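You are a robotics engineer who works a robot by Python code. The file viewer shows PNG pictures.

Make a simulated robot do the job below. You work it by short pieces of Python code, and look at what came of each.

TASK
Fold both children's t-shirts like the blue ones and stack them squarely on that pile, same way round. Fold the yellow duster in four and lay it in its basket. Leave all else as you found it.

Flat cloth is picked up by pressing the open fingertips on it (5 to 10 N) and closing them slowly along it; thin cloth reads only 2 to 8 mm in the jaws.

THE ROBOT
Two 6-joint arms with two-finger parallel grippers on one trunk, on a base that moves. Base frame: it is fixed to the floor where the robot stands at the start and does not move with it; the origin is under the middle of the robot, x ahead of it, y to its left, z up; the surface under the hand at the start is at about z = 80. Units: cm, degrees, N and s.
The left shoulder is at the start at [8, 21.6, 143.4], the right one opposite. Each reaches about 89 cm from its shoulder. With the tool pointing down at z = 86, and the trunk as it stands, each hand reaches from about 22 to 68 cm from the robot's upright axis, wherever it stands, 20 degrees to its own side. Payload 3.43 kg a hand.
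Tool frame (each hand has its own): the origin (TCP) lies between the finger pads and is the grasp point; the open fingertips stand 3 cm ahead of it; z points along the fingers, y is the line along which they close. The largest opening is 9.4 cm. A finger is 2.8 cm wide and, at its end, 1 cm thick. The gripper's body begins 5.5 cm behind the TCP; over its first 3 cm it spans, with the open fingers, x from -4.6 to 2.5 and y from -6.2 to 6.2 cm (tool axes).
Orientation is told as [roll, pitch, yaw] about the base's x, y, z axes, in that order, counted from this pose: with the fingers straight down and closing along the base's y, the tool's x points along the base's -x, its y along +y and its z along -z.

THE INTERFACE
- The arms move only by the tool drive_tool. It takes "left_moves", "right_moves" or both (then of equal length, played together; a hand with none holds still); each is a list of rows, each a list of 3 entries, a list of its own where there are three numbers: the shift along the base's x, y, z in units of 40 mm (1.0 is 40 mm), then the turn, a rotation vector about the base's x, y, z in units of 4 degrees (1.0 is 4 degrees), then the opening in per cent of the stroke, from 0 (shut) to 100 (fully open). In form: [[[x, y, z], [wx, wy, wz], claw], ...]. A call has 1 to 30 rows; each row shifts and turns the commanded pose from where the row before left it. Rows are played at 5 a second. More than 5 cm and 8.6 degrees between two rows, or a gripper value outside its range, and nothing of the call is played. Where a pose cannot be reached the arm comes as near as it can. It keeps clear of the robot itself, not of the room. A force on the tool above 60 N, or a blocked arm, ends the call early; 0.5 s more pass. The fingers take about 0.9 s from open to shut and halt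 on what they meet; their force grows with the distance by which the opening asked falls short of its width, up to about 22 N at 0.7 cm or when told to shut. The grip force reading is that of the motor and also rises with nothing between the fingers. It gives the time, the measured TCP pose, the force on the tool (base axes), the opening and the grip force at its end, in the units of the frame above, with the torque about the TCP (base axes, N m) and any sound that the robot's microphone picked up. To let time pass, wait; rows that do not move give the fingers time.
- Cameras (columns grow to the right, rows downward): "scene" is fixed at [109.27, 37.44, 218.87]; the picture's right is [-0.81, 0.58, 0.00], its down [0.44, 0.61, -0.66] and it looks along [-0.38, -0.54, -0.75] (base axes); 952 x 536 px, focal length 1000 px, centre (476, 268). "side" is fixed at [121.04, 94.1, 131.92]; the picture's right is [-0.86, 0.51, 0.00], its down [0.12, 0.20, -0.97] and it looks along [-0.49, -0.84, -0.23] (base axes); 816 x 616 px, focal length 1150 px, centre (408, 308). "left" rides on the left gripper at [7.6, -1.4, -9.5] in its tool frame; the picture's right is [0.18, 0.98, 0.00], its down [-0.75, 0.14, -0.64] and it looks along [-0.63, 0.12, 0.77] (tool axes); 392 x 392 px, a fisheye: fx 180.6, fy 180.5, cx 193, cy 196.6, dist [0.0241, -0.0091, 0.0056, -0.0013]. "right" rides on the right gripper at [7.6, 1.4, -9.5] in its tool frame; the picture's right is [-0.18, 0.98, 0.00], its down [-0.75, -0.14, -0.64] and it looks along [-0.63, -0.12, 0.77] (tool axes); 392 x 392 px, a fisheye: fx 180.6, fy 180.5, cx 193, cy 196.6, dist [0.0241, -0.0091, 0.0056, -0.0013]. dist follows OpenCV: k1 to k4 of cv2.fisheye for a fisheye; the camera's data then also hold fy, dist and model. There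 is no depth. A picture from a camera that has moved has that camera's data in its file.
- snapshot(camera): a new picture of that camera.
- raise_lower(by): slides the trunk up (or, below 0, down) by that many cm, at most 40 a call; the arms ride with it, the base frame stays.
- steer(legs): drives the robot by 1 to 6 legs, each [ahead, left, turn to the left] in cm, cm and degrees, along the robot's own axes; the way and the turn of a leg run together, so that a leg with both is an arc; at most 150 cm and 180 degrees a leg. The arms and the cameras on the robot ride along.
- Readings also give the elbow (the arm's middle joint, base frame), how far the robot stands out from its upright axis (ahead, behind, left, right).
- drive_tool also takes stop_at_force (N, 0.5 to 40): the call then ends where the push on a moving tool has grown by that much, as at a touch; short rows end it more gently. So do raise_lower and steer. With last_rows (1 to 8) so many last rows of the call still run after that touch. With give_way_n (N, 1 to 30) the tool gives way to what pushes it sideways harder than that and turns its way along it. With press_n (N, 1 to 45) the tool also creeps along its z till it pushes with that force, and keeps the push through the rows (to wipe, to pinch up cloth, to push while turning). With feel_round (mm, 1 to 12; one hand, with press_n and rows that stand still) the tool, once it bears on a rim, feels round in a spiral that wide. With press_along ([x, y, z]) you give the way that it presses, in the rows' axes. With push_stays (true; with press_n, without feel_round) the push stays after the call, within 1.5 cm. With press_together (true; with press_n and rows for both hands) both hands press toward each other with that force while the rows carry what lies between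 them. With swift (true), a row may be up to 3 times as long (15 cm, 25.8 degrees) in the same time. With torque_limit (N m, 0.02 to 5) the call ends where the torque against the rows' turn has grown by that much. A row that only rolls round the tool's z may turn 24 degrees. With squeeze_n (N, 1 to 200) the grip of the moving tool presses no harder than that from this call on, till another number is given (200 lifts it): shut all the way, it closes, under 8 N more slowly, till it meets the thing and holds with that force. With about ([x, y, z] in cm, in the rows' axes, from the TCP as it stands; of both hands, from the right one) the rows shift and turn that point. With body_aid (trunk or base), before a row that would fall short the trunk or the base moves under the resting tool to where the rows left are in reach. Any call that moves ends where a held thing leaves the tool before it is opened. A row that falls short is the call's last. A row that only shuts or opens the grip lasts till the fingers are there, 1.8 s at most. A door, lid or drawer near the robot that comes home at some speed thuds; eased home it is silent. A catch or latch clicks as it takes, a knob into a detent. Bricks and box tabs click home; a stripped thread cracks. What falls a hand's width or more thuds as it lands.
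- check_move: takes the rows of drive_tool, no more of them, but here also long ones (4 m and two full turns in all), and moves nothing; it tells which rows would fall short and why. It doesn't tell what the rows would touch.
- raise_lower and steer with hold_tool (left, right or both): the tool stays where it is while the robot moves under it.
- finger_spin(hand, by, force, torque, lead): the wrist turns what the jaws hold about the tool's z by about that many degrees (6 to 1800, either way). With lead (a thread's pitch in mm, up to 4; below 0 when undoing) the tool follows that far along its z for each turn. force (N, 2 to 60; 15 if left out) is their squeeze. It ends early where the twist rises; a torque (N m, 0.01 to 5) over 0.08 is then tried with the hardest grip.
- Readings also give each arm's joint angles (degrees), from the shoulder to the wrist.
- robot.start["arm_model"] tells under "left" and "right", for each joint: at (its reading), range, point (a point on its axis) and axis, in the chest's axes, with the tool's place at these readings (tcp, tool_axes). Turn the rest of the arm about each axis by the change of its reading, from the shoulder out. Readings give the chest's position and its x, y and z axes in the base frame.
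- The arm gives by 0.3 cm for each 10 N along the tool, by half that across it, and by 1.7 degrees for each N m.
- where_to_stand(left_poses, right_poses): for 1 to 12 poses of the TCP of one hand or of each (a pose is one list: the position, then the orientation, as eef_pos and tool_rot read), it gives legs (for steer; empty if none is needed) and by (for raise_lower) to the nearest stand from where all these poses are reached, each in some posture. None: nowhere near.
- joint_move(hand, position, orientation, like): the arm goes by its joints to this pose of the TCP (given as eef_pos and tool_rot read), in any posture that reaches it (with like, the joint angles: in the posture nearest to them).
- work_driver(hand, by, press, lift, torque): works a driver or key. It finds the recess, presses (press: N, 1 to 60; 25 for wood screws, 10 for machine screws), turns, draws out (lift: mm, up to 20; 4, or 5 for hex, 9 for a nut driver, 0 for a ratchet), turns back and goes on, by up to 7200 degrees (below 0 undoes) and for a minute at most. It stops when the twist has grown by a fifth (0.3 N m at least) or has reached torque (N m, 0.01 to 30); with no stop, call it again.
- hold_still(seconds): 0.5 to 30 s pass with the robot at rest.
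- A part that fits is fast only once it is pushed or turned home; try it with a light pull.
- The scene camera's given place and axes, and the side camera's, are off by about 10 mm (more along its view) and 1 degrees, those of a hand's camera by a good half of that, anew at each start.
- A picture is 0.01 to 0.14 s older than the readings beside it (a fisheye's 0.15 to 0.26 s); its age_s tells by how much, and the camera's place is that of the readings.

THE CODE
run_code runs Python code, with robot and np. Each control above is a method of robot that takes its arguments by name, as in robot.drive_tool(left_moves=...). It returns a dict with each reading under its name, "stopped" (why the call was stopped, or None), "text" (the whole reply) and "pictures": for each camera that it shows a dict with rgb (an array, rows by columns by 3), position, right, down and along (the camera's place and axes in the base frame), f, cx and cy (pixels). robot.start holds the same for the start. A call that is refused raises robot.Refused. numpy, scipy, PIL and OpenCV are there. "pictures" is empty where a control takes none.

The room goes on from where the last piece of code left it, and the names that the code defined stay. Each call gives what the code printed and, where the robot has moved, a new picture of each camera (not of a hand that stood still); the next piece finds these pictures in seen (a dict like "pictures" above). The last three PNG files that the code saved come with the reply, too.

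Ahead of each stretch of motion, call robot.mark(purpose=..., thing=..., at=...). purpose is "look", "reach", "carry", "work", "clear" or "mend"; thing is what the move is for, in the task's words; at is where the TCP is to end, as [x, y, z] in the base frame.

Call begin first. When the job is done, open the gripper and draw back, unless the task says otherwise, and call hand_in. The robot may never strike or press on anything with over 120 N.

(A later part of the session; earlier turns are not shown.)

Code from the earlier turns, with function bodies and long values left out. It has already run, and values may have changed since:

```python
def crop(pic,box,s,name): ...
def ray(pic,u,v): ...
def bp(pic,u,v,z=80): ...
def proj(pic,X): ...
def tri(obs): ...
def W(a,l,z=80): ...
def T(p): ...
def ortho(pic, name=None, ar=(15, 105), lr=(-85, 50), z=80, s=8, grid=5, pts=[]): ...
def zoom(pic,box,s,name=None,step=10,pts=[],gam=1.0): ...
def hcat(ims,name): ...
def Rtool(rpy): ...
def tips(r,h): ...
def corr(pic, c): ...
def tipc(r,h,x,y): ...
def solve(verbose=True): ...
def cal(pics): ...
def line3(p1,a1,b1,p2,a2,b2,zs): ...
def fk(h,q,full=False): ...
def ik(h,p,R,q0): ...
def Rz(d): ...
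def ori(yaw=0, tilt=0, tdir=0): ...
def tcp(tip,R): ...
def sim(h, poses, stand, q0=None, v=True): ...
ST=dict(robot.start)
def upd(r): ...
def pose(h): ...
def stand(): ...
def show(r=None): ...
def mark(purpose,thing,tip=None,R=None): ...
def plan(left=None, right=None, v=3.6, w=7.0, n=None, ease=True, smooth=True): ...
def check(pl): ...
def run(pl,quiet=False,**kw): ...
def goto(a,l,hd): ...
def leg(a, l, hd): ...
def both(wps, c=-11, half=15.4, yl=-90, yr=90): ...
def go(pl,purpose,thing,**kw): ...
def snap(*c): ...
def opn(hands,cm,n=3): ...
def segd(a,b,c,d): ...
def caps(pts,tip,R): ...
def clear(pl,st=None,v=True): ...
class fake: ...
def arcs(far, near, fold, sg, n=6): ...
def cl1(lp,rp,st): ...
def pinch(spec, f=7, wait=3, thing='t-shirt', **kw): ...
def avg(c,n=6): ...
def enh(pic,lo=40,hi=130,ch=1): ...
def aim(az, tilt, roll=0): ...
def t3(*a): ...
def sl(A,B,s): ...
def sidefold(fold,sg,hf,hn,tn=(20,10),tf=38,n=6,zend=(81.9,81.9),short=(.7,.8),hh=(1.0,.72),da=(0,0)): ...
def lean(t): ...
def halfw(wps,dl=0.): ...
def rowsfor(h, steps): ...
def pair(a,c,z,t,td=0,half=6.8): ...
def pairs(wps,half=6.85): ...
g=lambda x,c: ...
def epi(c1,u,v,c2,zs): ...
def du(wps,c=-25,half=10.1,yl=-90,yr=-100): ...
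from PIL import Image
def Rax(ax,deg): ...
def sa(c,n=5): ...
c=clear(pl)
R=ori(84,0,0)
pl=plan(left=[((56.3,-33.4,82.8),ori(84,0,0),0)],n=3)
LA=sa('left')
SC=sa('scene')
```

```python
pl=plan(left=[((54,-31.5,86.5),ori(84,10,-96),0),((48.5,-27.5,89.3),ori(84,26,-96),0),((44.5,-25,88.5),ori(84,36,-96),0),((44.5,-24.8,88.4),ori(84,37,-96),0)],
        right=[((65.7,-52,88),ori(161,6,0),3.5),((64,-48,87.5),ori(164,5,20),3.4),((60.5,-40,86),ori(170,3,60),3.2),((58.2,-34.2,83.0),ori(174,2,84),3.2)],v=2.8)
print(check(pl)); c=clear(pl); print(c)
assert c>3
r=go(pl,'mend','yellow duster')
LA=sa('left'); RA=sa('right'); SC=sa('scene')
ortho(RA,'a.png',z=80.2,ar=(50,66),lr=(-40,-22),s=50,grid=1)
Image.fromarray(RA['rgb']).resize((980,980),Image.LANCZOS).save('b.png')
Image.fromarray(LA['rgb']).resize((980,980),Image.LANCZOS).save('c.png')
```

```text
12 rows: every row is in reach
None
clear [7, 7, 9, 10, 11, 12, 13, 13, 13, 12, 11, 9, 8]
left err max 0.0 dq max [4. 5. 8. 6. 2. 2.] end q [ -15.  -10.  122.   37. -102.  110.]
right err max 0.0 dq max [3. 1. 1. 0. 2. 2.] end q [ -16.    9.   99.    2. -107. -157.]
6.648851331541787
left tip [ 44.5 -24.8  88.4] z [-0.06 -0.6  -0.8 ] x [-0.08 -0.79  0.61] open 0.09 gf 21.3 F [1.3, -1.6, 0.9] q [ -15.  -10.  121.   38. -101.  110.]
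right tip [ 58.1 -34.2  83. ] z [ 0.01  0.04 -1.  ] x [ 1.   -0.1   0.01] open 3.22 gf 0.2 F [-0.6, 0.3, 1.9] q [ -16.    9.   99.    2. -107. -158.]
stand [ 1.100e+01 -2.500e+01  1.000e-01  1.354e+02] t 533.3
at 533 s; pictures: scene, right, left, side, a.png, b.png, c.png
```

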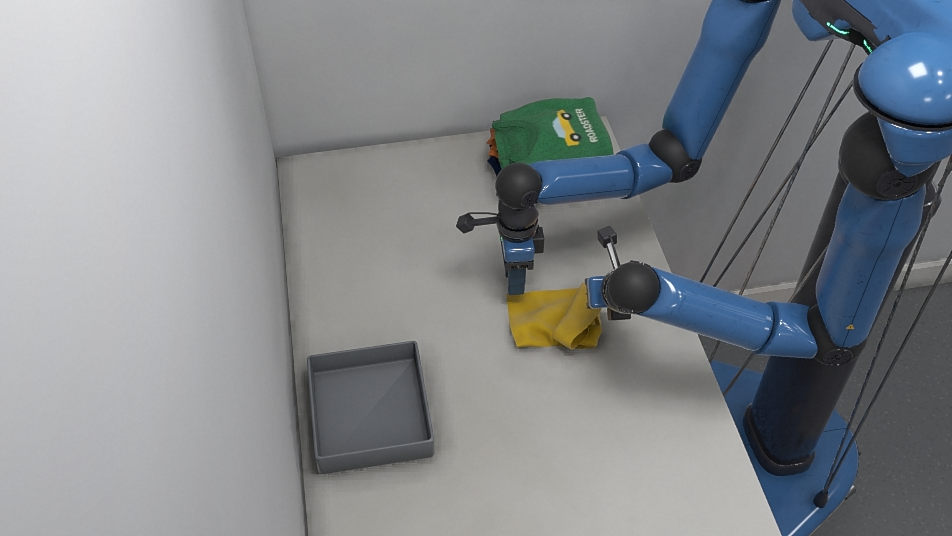

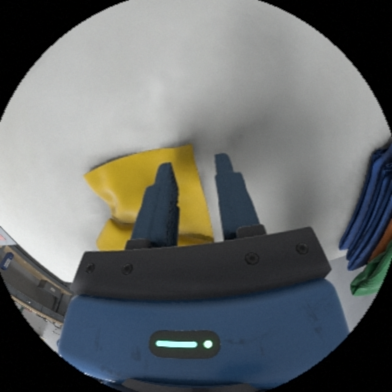

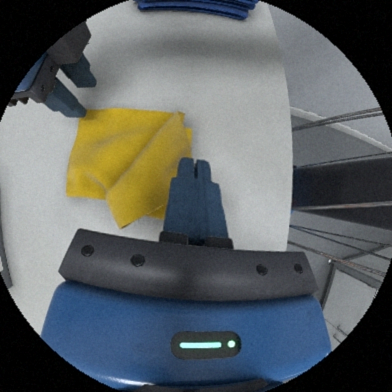

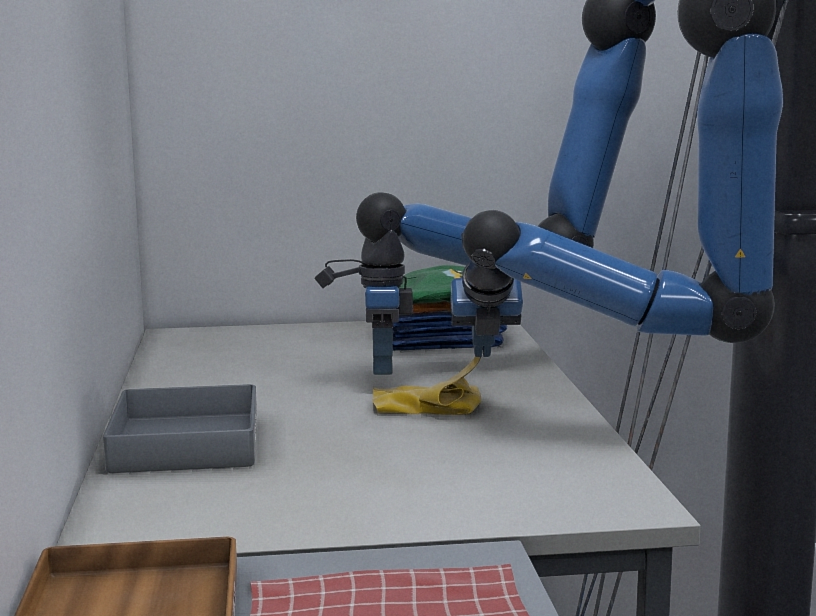

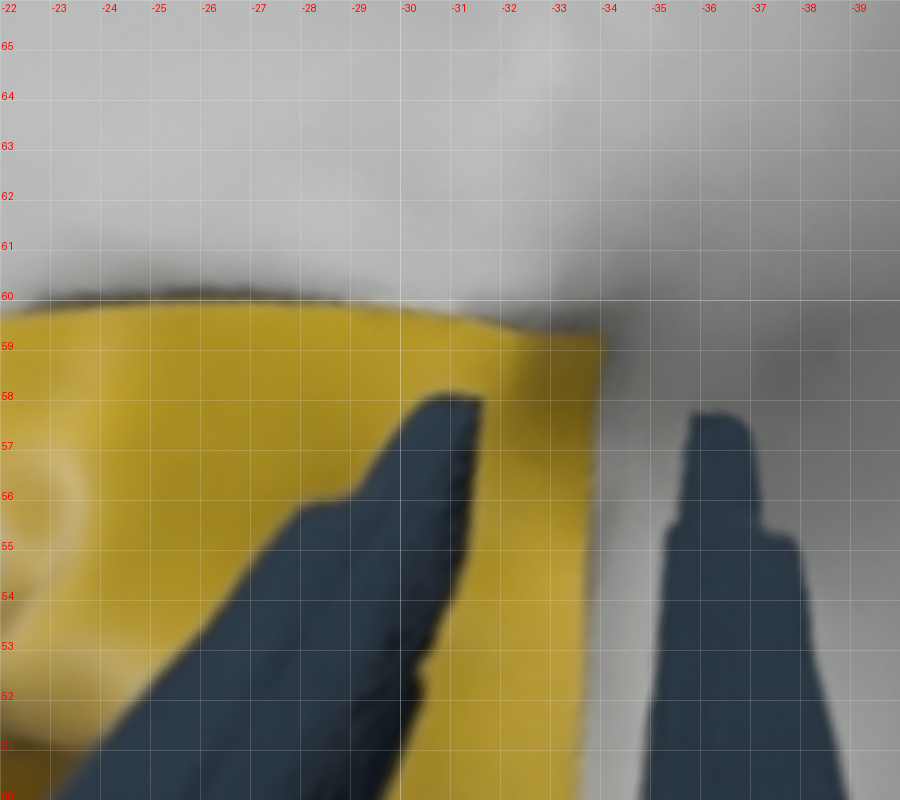

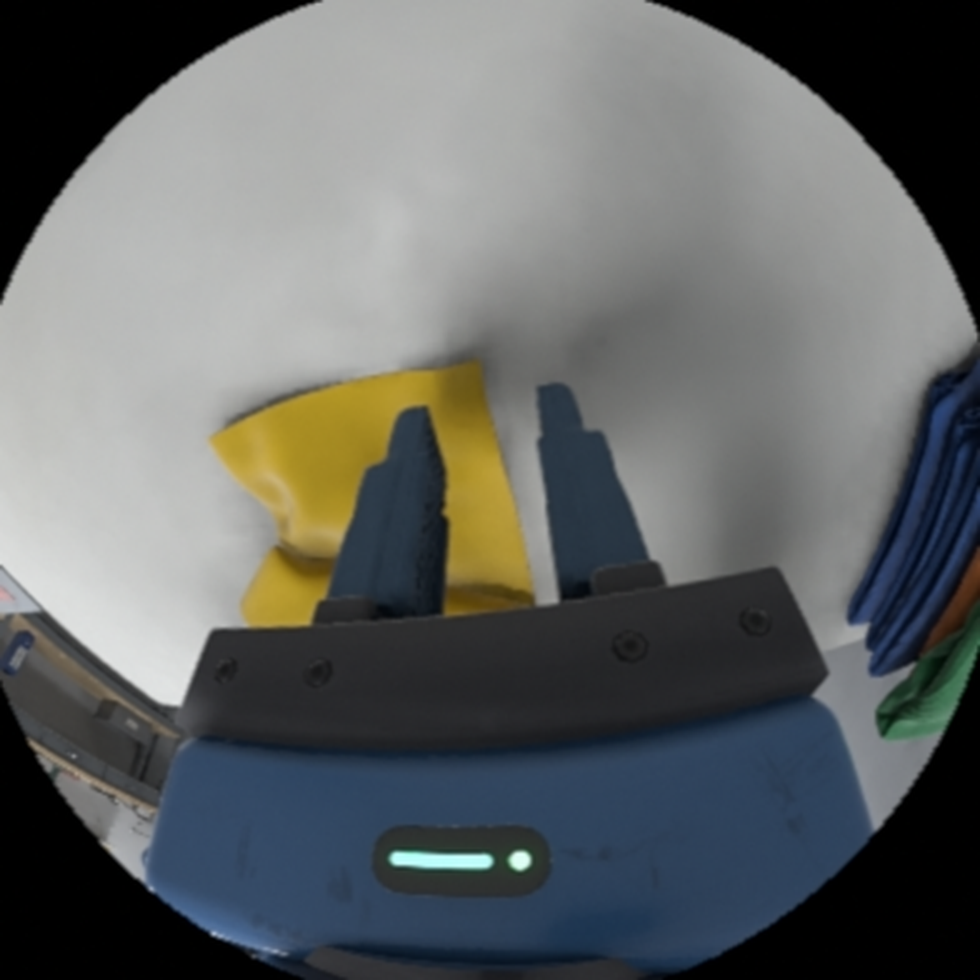

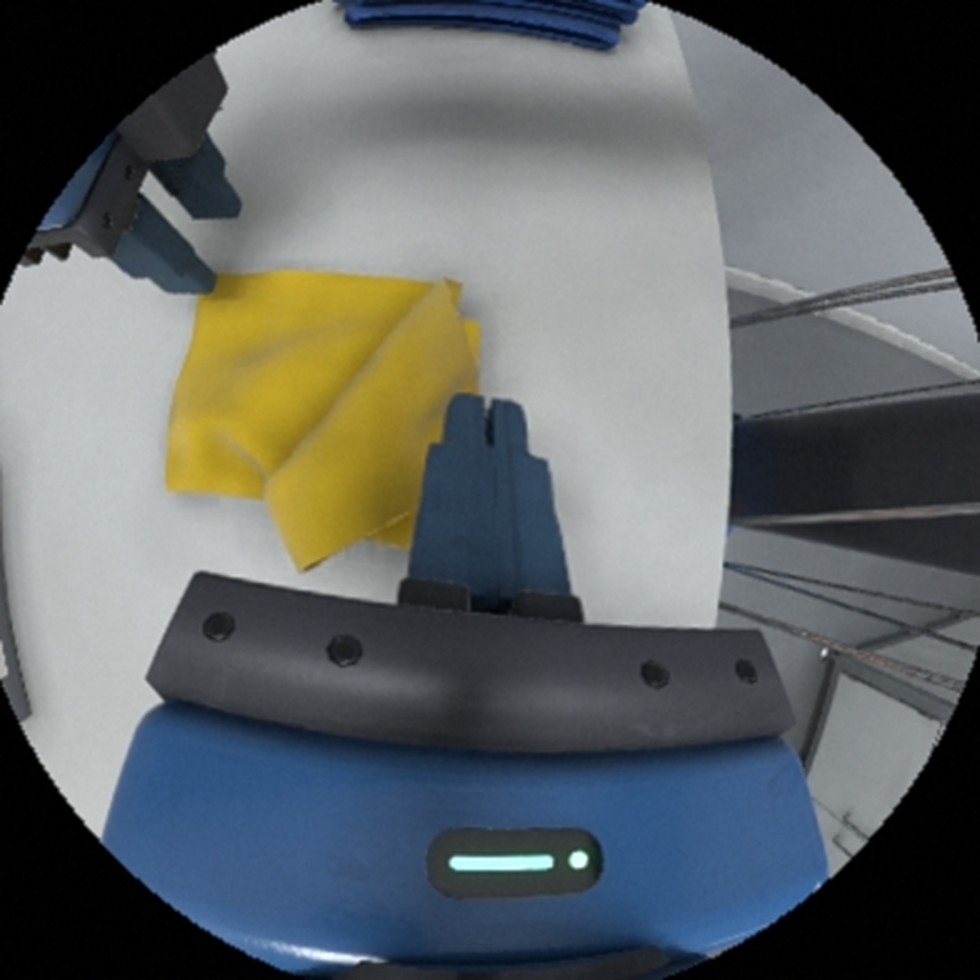

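```python
r=pinch({'right':((0.1,0.5,-2.1),(0.15,1.4,0))},f=6,thing='yellow duster')
RA=sa('right'); SC=sa('scene')
zoom(RA,(110,110,270,230),6,'b.png',step=10,gam=0.7)
zoom(SC,(490,270,610,360),8,'a.png',step=5,gam=0.9)
```

```text
left tip [ 44.6 -24.8  88.4] z [-0.06 -0.6  -0.8 ] x [-0.08 -0.79  0.61] open 0.09 gf 21.3 F [1.2, -1.7, 0.8] q [ -15.  -10.  122.   38. -101.  110.]
right tip [ 58.5 -32.2  80.6] z [ 0.01  0.04 -1.  ] x [ 1.  -0.1  0. ] open 0.0 gf 16.7 F [-1.4, 0.1, 1.1] q [ -19.   10.   94.    2. -102. -155.]
stand [ 1.100e+01 -2.500e+01  1.000e-01  1.354e+02] t 536.4
at 536 s; pictures: scene, right, side, b.png, a.png
```

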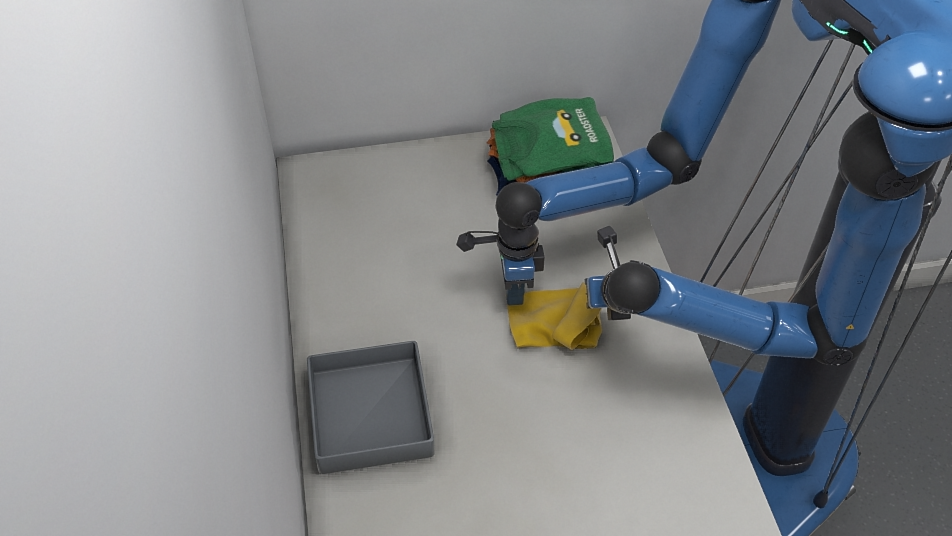

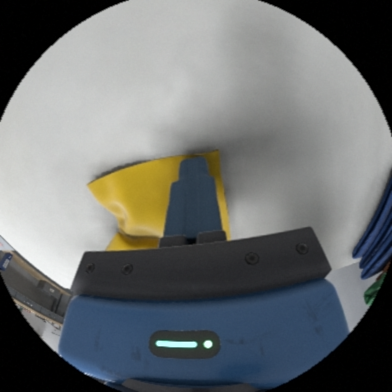

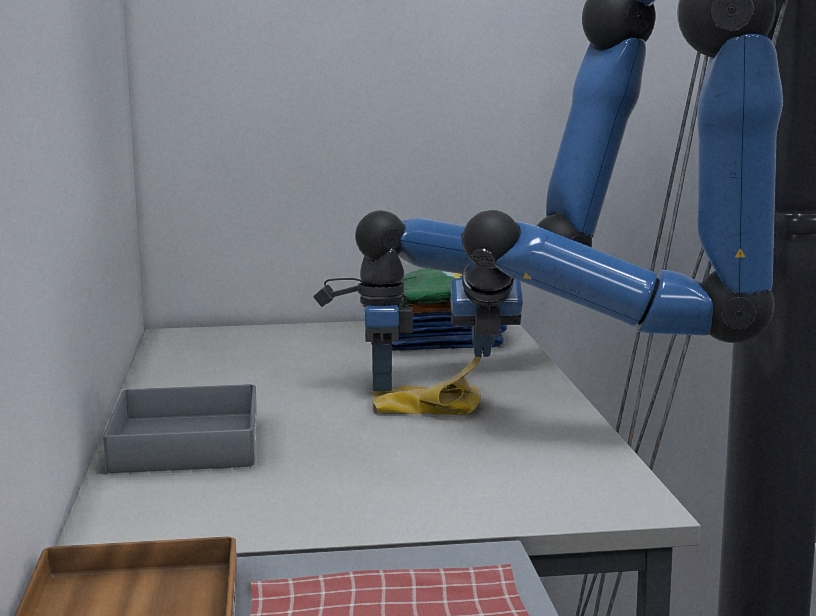

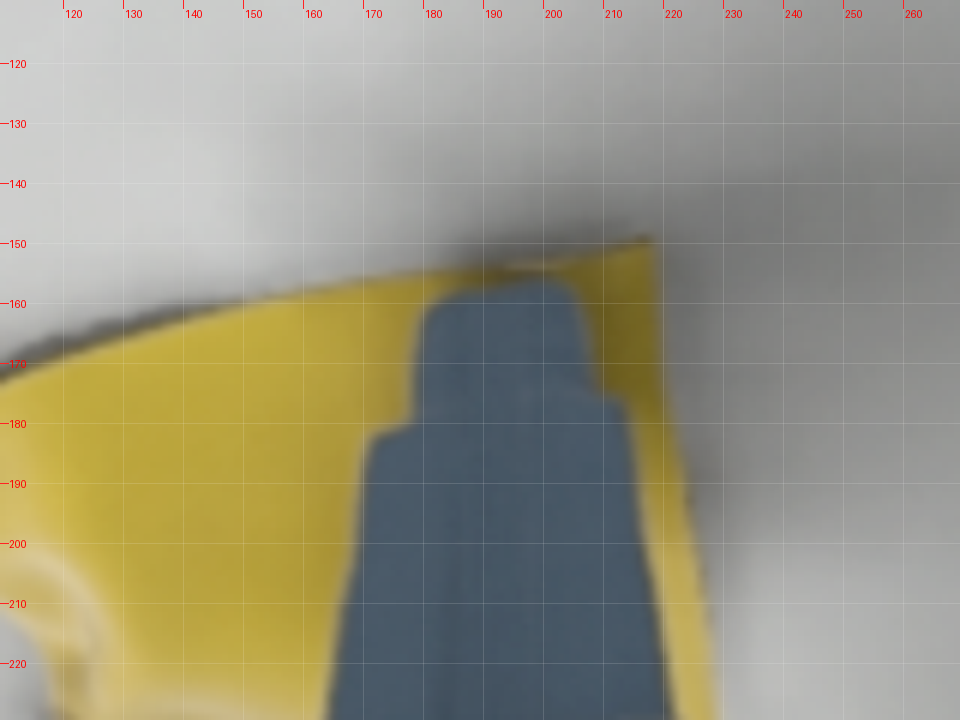

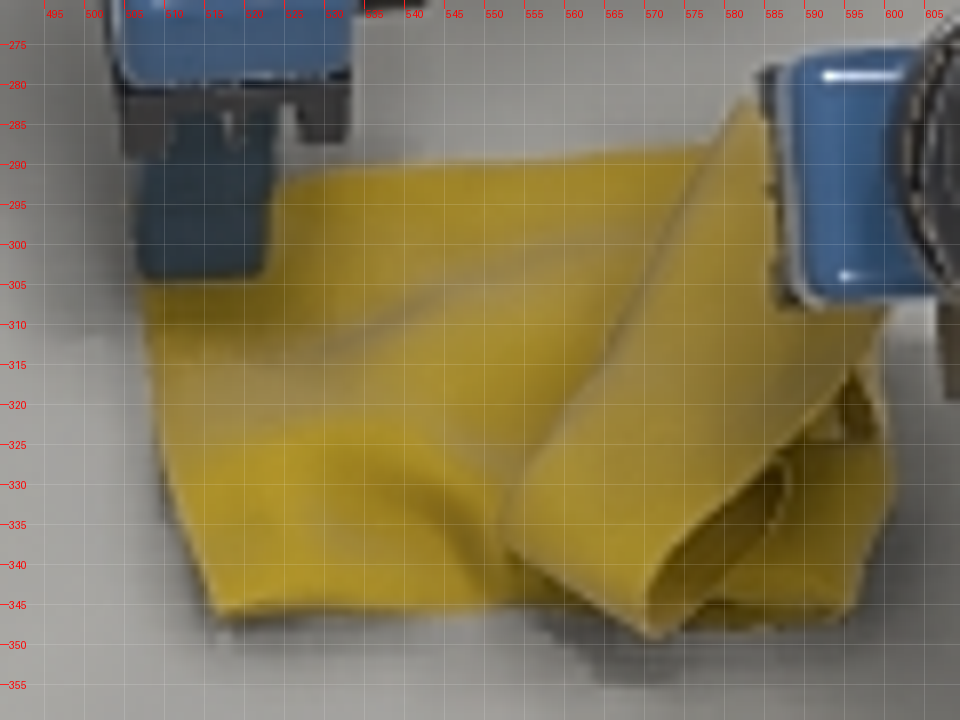

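```python
print(r['text'][:600])
pl=plan(right=[((58.3,-33.65,80.9),ori(174,2,84),3.2)],n=4)
r=go(pl,'mend','yellow duster',quiet=True)
r=pinch({'right':((0,0,-0.95),(0.15,1.4,0))},f=8,thing='yellow duster')
RA=sa('right'); SC=sa('scene')
zoom(RA,(110,110,270,230),6,'b.png',step=10,gam=0.7)
```

```text
time_s: 536.4
left_eef_pos: [31.96, -38.86, 90.76]
left_tool_rot: [0.2, 37.3, 60.9]
left_force: [1.2, -1.7, 0.8]
left_mean force: [1.31, -1.58, 0.87]
left_ft_torque: [0.31, 0.06, 0.25]
left_opening: 0.09
left_grasp_force: 21.3
left_joint angles: [-15.1, -10.4, 0.0, 121.5, 37.6, -101.4, 110.1]
left_elbow: [13.7, -8.79, 99.1]
right_eef_pos: [40.86, -52.83, 83.63]
right_tool_rot: [-2.3, 0.2, 151.0]
right_force: [-1.4, 0.1, 1.1]
right_mean force: [-1.01, -0.16, 0.73]
right_ft_torque: [0.03, -0.21, 0.21]
right_opening: 0.0
right_grasp_force: 16.7
right_joint angles: [-18.7, 9.7, 0.0, 93.8, 2.1, -10
left tip [ 44.5 -24.8  88.4] z [-0.06 -0.6  -0.8 ] x [-0.08 -0.79  0.61] open 0.09 gf 21.0 F [1.3, -1.9, 0.7] q [ -15.  -10.  122.   38. -101.  110.]
right tip [ 58.4 -32.3  80.2] z [ 0.01  0.04 -1.  ] x [ 0.99 -0.1   0.01] open 0.43 gf 5.0 F [-2.4, -0.4, 8.6] q [ -19.   10.   93.    2. -101. -155.]
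stand [ 1.090e+01 -2.500e+01  1.000e-01  1.354e+02] t 545.2
at 545 s; pictures: scene, right, side, b.png
```

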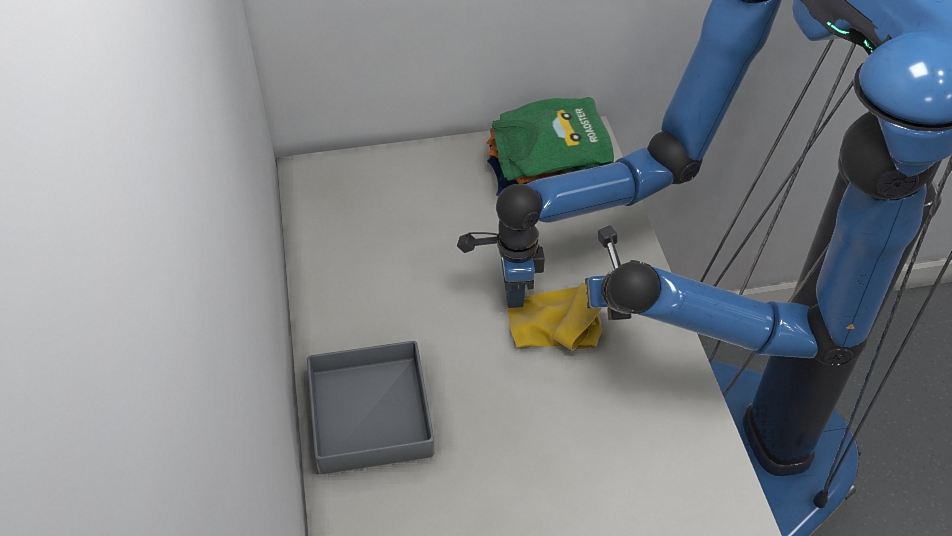

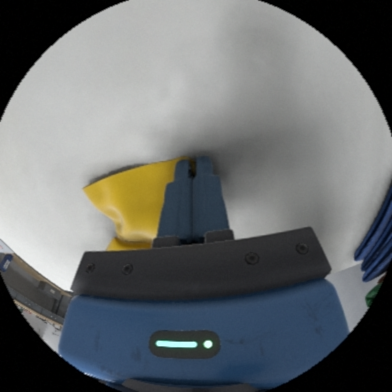

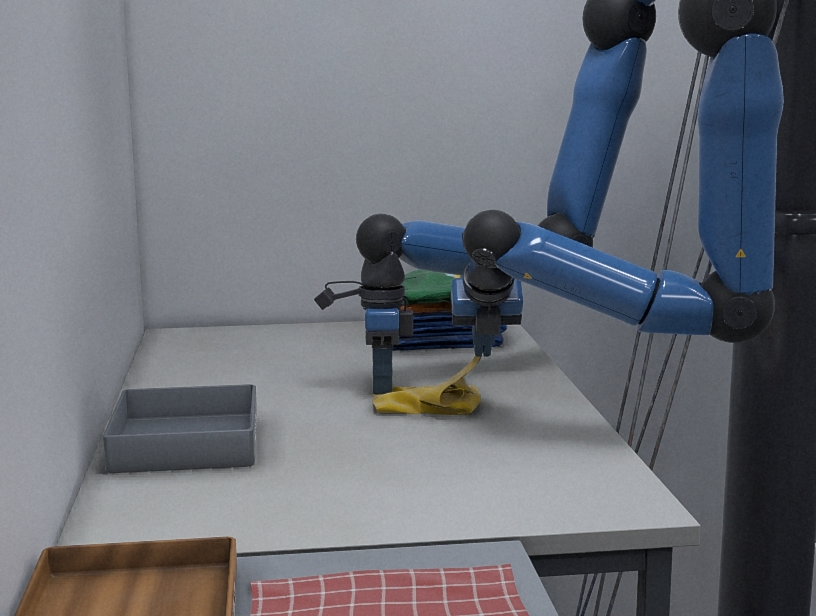

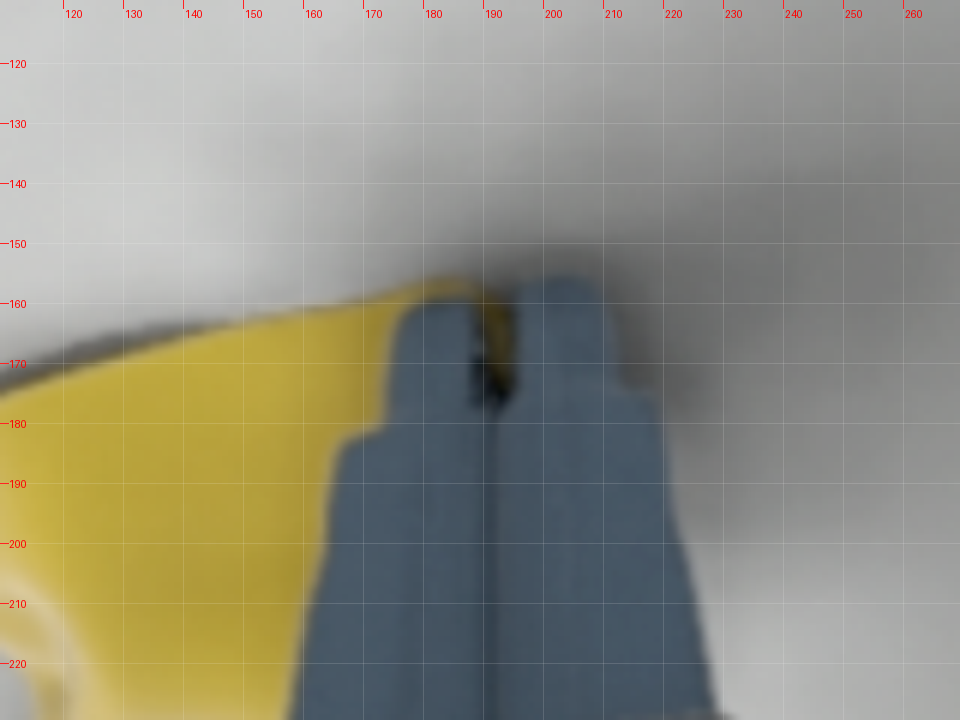

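```python
pL,RL=pose('left')
mark('mend','yellow duster',pose('right')[0]+[0,0,8],pose('right')[1])
upd(robot.raise_lower(by=8)); show(ST) if False else None
print(pose('left')[0],pose('right')[0],ST['left_opening'],ST['right_opening'],stand())
RLh=Rax((1,0,0),-12)@ori(90,34,0); RRh=ori(90,34,0)
pl=plan(left=[((46,-20,101),sl(RL,RLh,0.35),0),((48.5,-14.5,106),sl(RL,RLh,0.75),0),((50,-12.8,109),RLh,0)],
        right=[((57,-35,96),ori(145,12,10),0),((53,-37,104),ori(110,26,0),0),((50,-37.3,109),RRh,0)],v=3.2)
print(check(pl)); print(clear(pl))
```

```text
[ 44.50462483 -24.78389722  96.3235941 ] [ 58.37021089 -32.29196537  87.81221582] 0.09 0.22 (np.float64(10.990744630815882), np.float64(-24.97966638008186), np.float64(0.12808763250904656), np.float64(143.43))
15 rows: left hand would fall short: row 11, 12, 13, 14, 15 (row 11: joint 3 at its end (1 is at the shoulder); short by 0.5 cm and 1.0 degrees; the last pose is in reach with the trunk moved by 5.0 cm; with body_aid the robot looks for a place from which the rows are in reach)
right hand would fall short: row 14, 15 (row 14: joint 3 at its end (1 is at the shoulder); short by 1.0 cm and 4.0 degrees; the last pose is in reach with the trunk moved by 5.0 cm; with body_aid the robot looks for a place from which the rows are in reach)
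None
clear [7, 8, 9, 9, 10, 11, 11, 12, 12, 12, 12, 12, 12, 13, 12, 12]
left err max 2.5 dq max [2. 1. 3. 4. 1. 1.] end q [-17. -13. 147.   0. -99. 110.]
right err max 1.6 dq max [2. 2. 5. 3. 1. 7.] end q [ -28.  -10.  147.  -16. -106.  -71.]
7.253259308033554
at 547 s; pictures: scene, right, left, side
```

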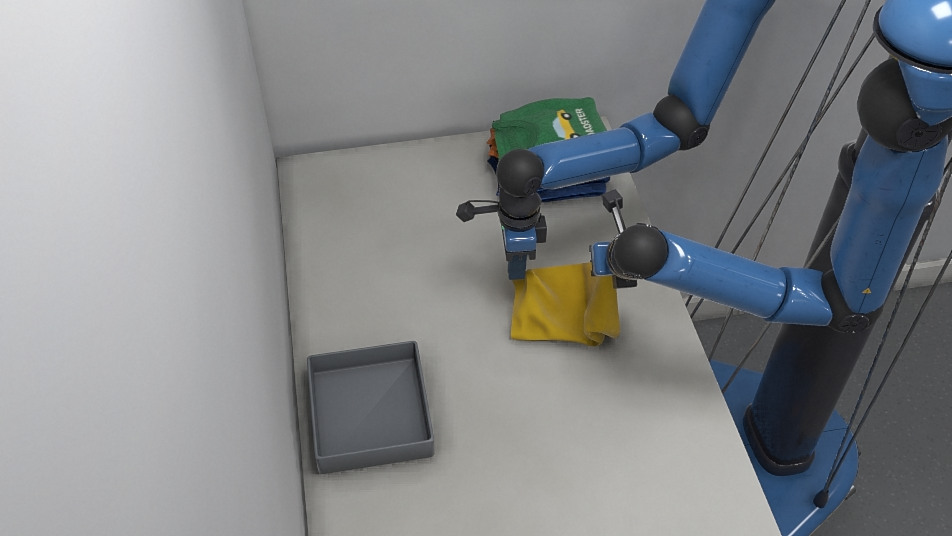

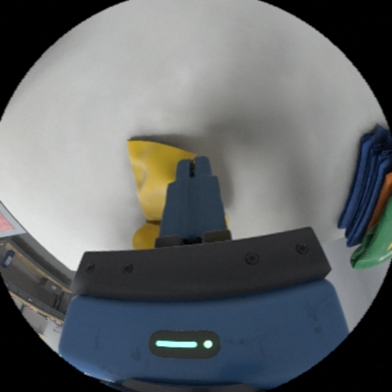

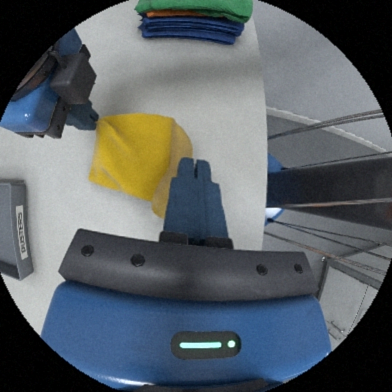

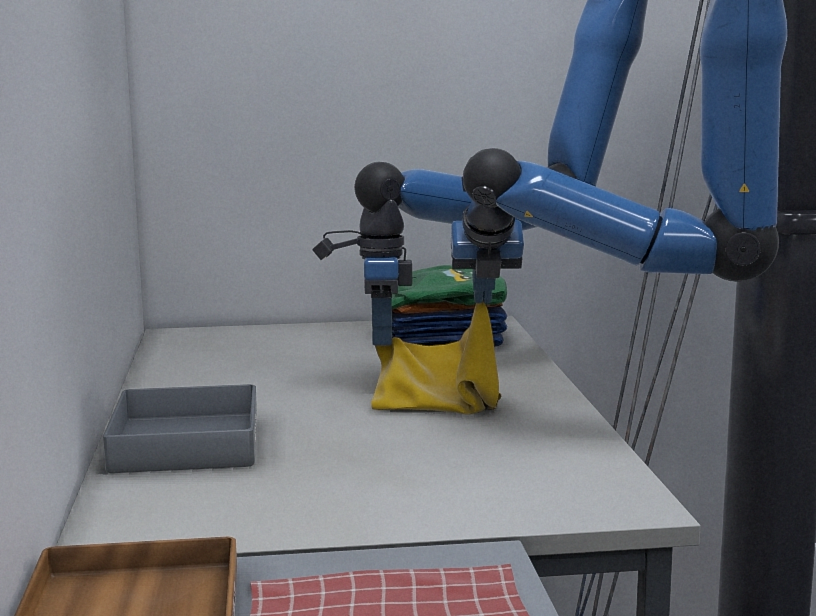

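```python
pL,RL=pose('left')
RLh=Rax((1,0,0),-10)@ori(90,31,0); RRh=ori(90,32,0)
pl=plan(left=[((47.5,-20,100),sl(RL,RLh,0.35),0),((51,-14.8,105),sl(RL,RLh,0.75),0),((53,-13.0,108.8),RLh,0)],
        right=[((57.5,-35,96),ori(145,12,10),0),((55,-37,104),ori(110,25,0),0),((53,-37.3,108.5),RRh,0)],v=3.2)
print(check(pl)); print(clear(pl))
r=go(pl,'mend','yellow duster')
LA=sa('left'); RA=sa('right'); SC=sa('scene'); SD=sa('side')
Image.fromarray(RA['rgb']).resize((980,980),Image.LANCZOS).save('b.png')
Image.fromarray(LA['rgb']).resize((980,980),Image.LANCZOS).save('c.png')
```

```text
15 rows: every row is in reach
None
clear [7, 8, 8, 9, 10, 10, 10, 11, 11, 12, 12, 12, 12, 12, 12, 12]
left err max 0.0 dq max [1. 1. 2. 3. 1. 0.] end q [ -16.   -7.  146.    0. -107.  108.]
right err max 0.0 dq max [1. 1. 5. 2. 1. 6.] end q [ -23.   -6.  145.  -13. -108.  -74.]
7.253259308033554
left tip [ 53.1 -13.  108.9] z [ 0.52 -0.14 -0.84] x [ 0.   -0.99  0.17] open 0.09 gf 20.8 F [0.4, 0.1, 0.3] q [ -16.   -7.  146.   -0. -107.  108.]
right tip [ 52.9 -37.3 108.5] z [ 0.53  0.   -0.85] x [-0. -1. -0.] open 0.19 gf 22.4 F [-0.9, -1.0, 0.5] q [ -23.   -6.  145.  -13. -109.  -74.]
stand [ 1.100e+01 -2.500e+01  1.000e-01  1.434e+02] t 550.4
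at 553 s; pictures: scene, right, left, side, b.png, c.png
```

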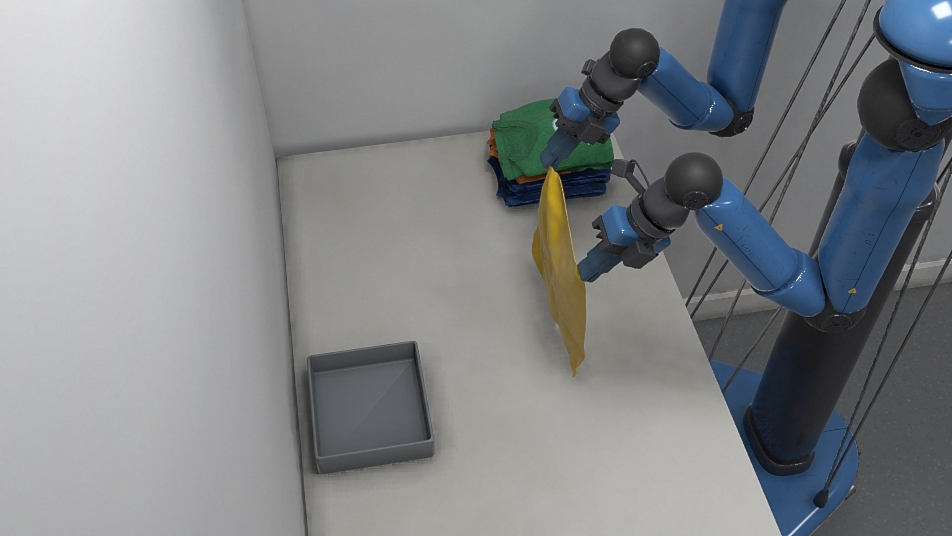

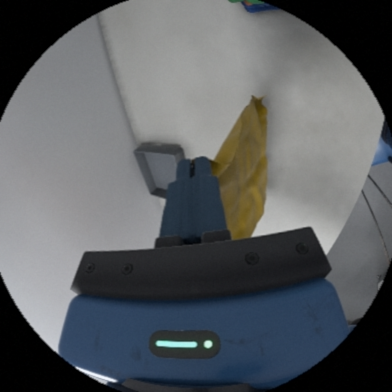

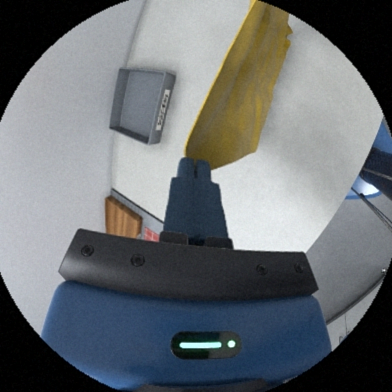

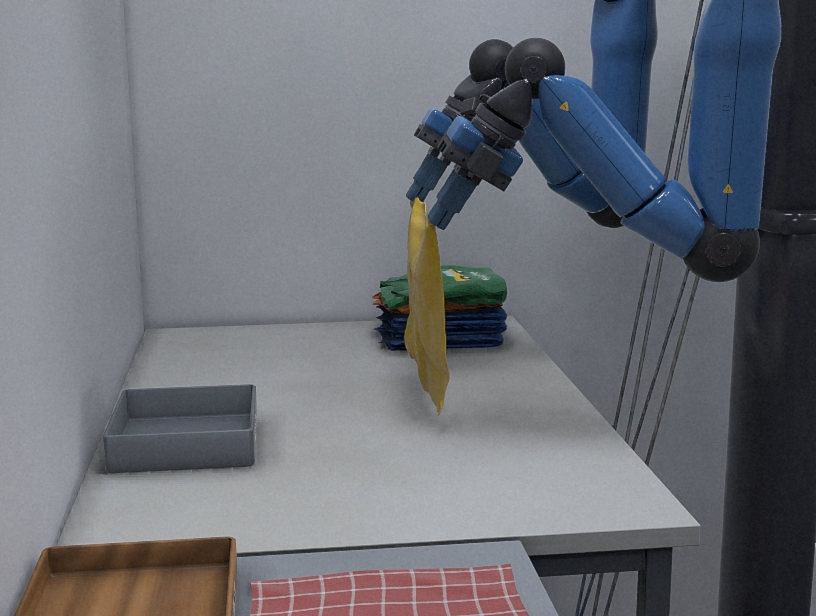

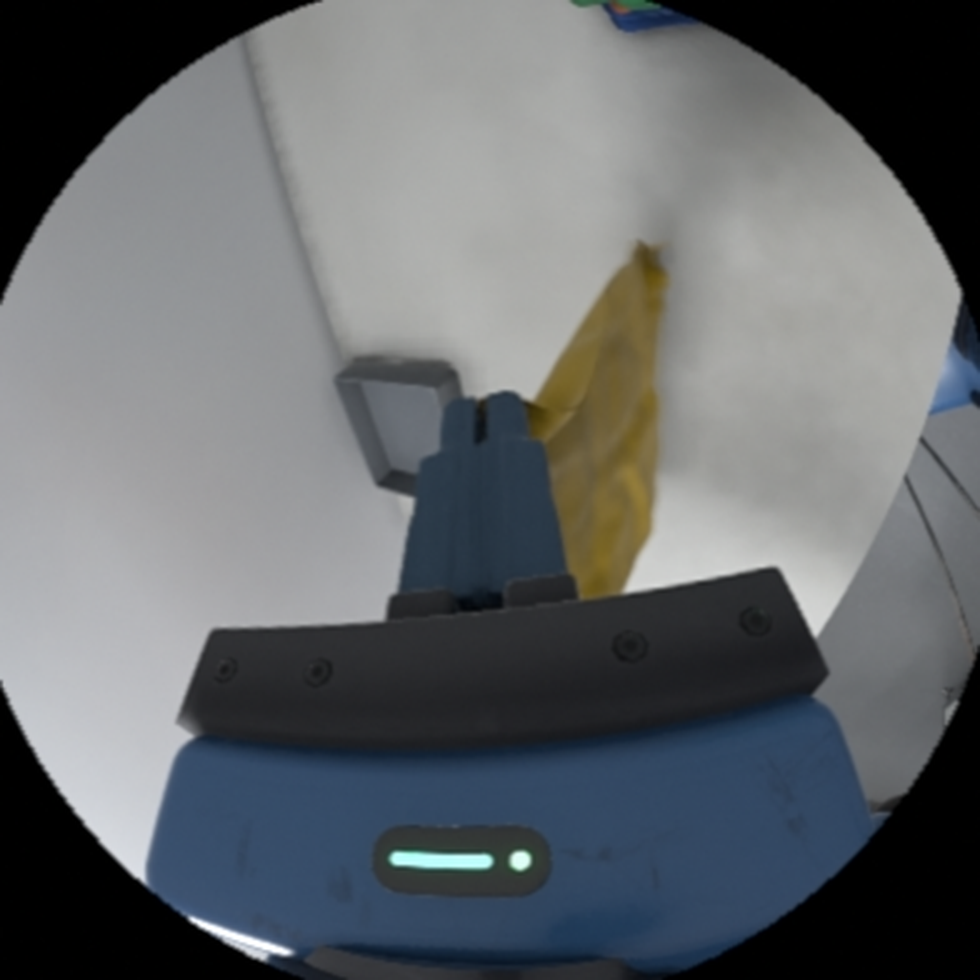

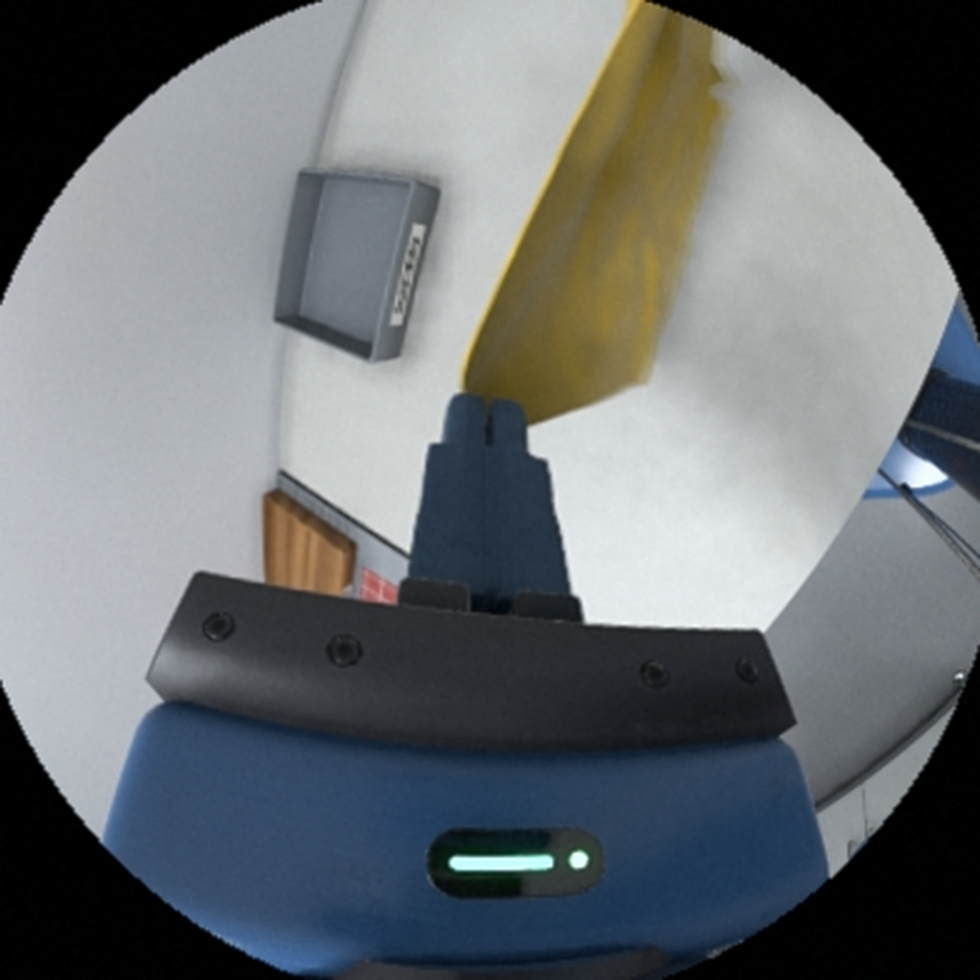

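```python
def two(a,z,t,lL=-12.8,lR=-37.4,dzL=0.3,da=0):
    return ((a+da,lL,z+dzL),Rax((1,0,0),-10)@ori(90,t,0),0),((a,lR,z),ori(90,t,0),0)
w=[two(53.2,106.2,30),two(55.5,103,27),two(60.5,98,23),two(66,93.2,20),two(68.5,91.6,19)]
pl=plan(left=[x[0] for x in w],right=[x[1] for x in w],v=2.4)
print(check(pl)); print(clear(pl))
r=go(pl,'work','yellow duster')
LA=sa('left'); RA=sa('right'); SC=sa('scene'); SD=sa('side')
ortho(SC,'a.png',z=80.1,ar=(42,78),lr=(-46,-4),s=22,grid=2)
Image.fromarray(RA['rgb']).resize((980,980),Image.LANCZOS).save('b.png')
zoom(SD,(270,300,480,470),5,'c.png',step=10,gam=0.8)
```

```text
12 rows: every row is in reach
None
clear [12, 12, 12, 12, 12, 12, 12, 12, 12, 12, 12, 12, 12]
left err max 0.0 dq max [1. 3. 6. 1. 3. 1.] end q [ -8.  11.  95.   7. -86. 100.]
right err max 0.0 dq max [2. 3. 6. 1. 2. 1.] end q [-12.  12.  93.  -4. -87. -78.]
11.506670314474803
left tip [ 68.5 -12.8  91.9] z [ 0.33 -0.17 -0.93] x [ 0.   -0.98  0.18] open 0.09 gf 21.0 F [0.9, -0.3, 1.0] q [ -8.  11.  95.   7. -86. 100.]
right tip [ 68.5 -37.4  91.6] z [ 0.32  0.   -0.95] x [ 0. -1. -0.] open 0.19 gf 21.7 F [-1.0, 0.3, 0.4] q [-12.  12.  94.  -4. -87. -78.]
stand [ 1.100e+01 -2.500e+01  1.000e-01  1.434e+02] t 556.0
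at 556 s; pictures: scene, right, left, side, a.png, b.png, c.png
```

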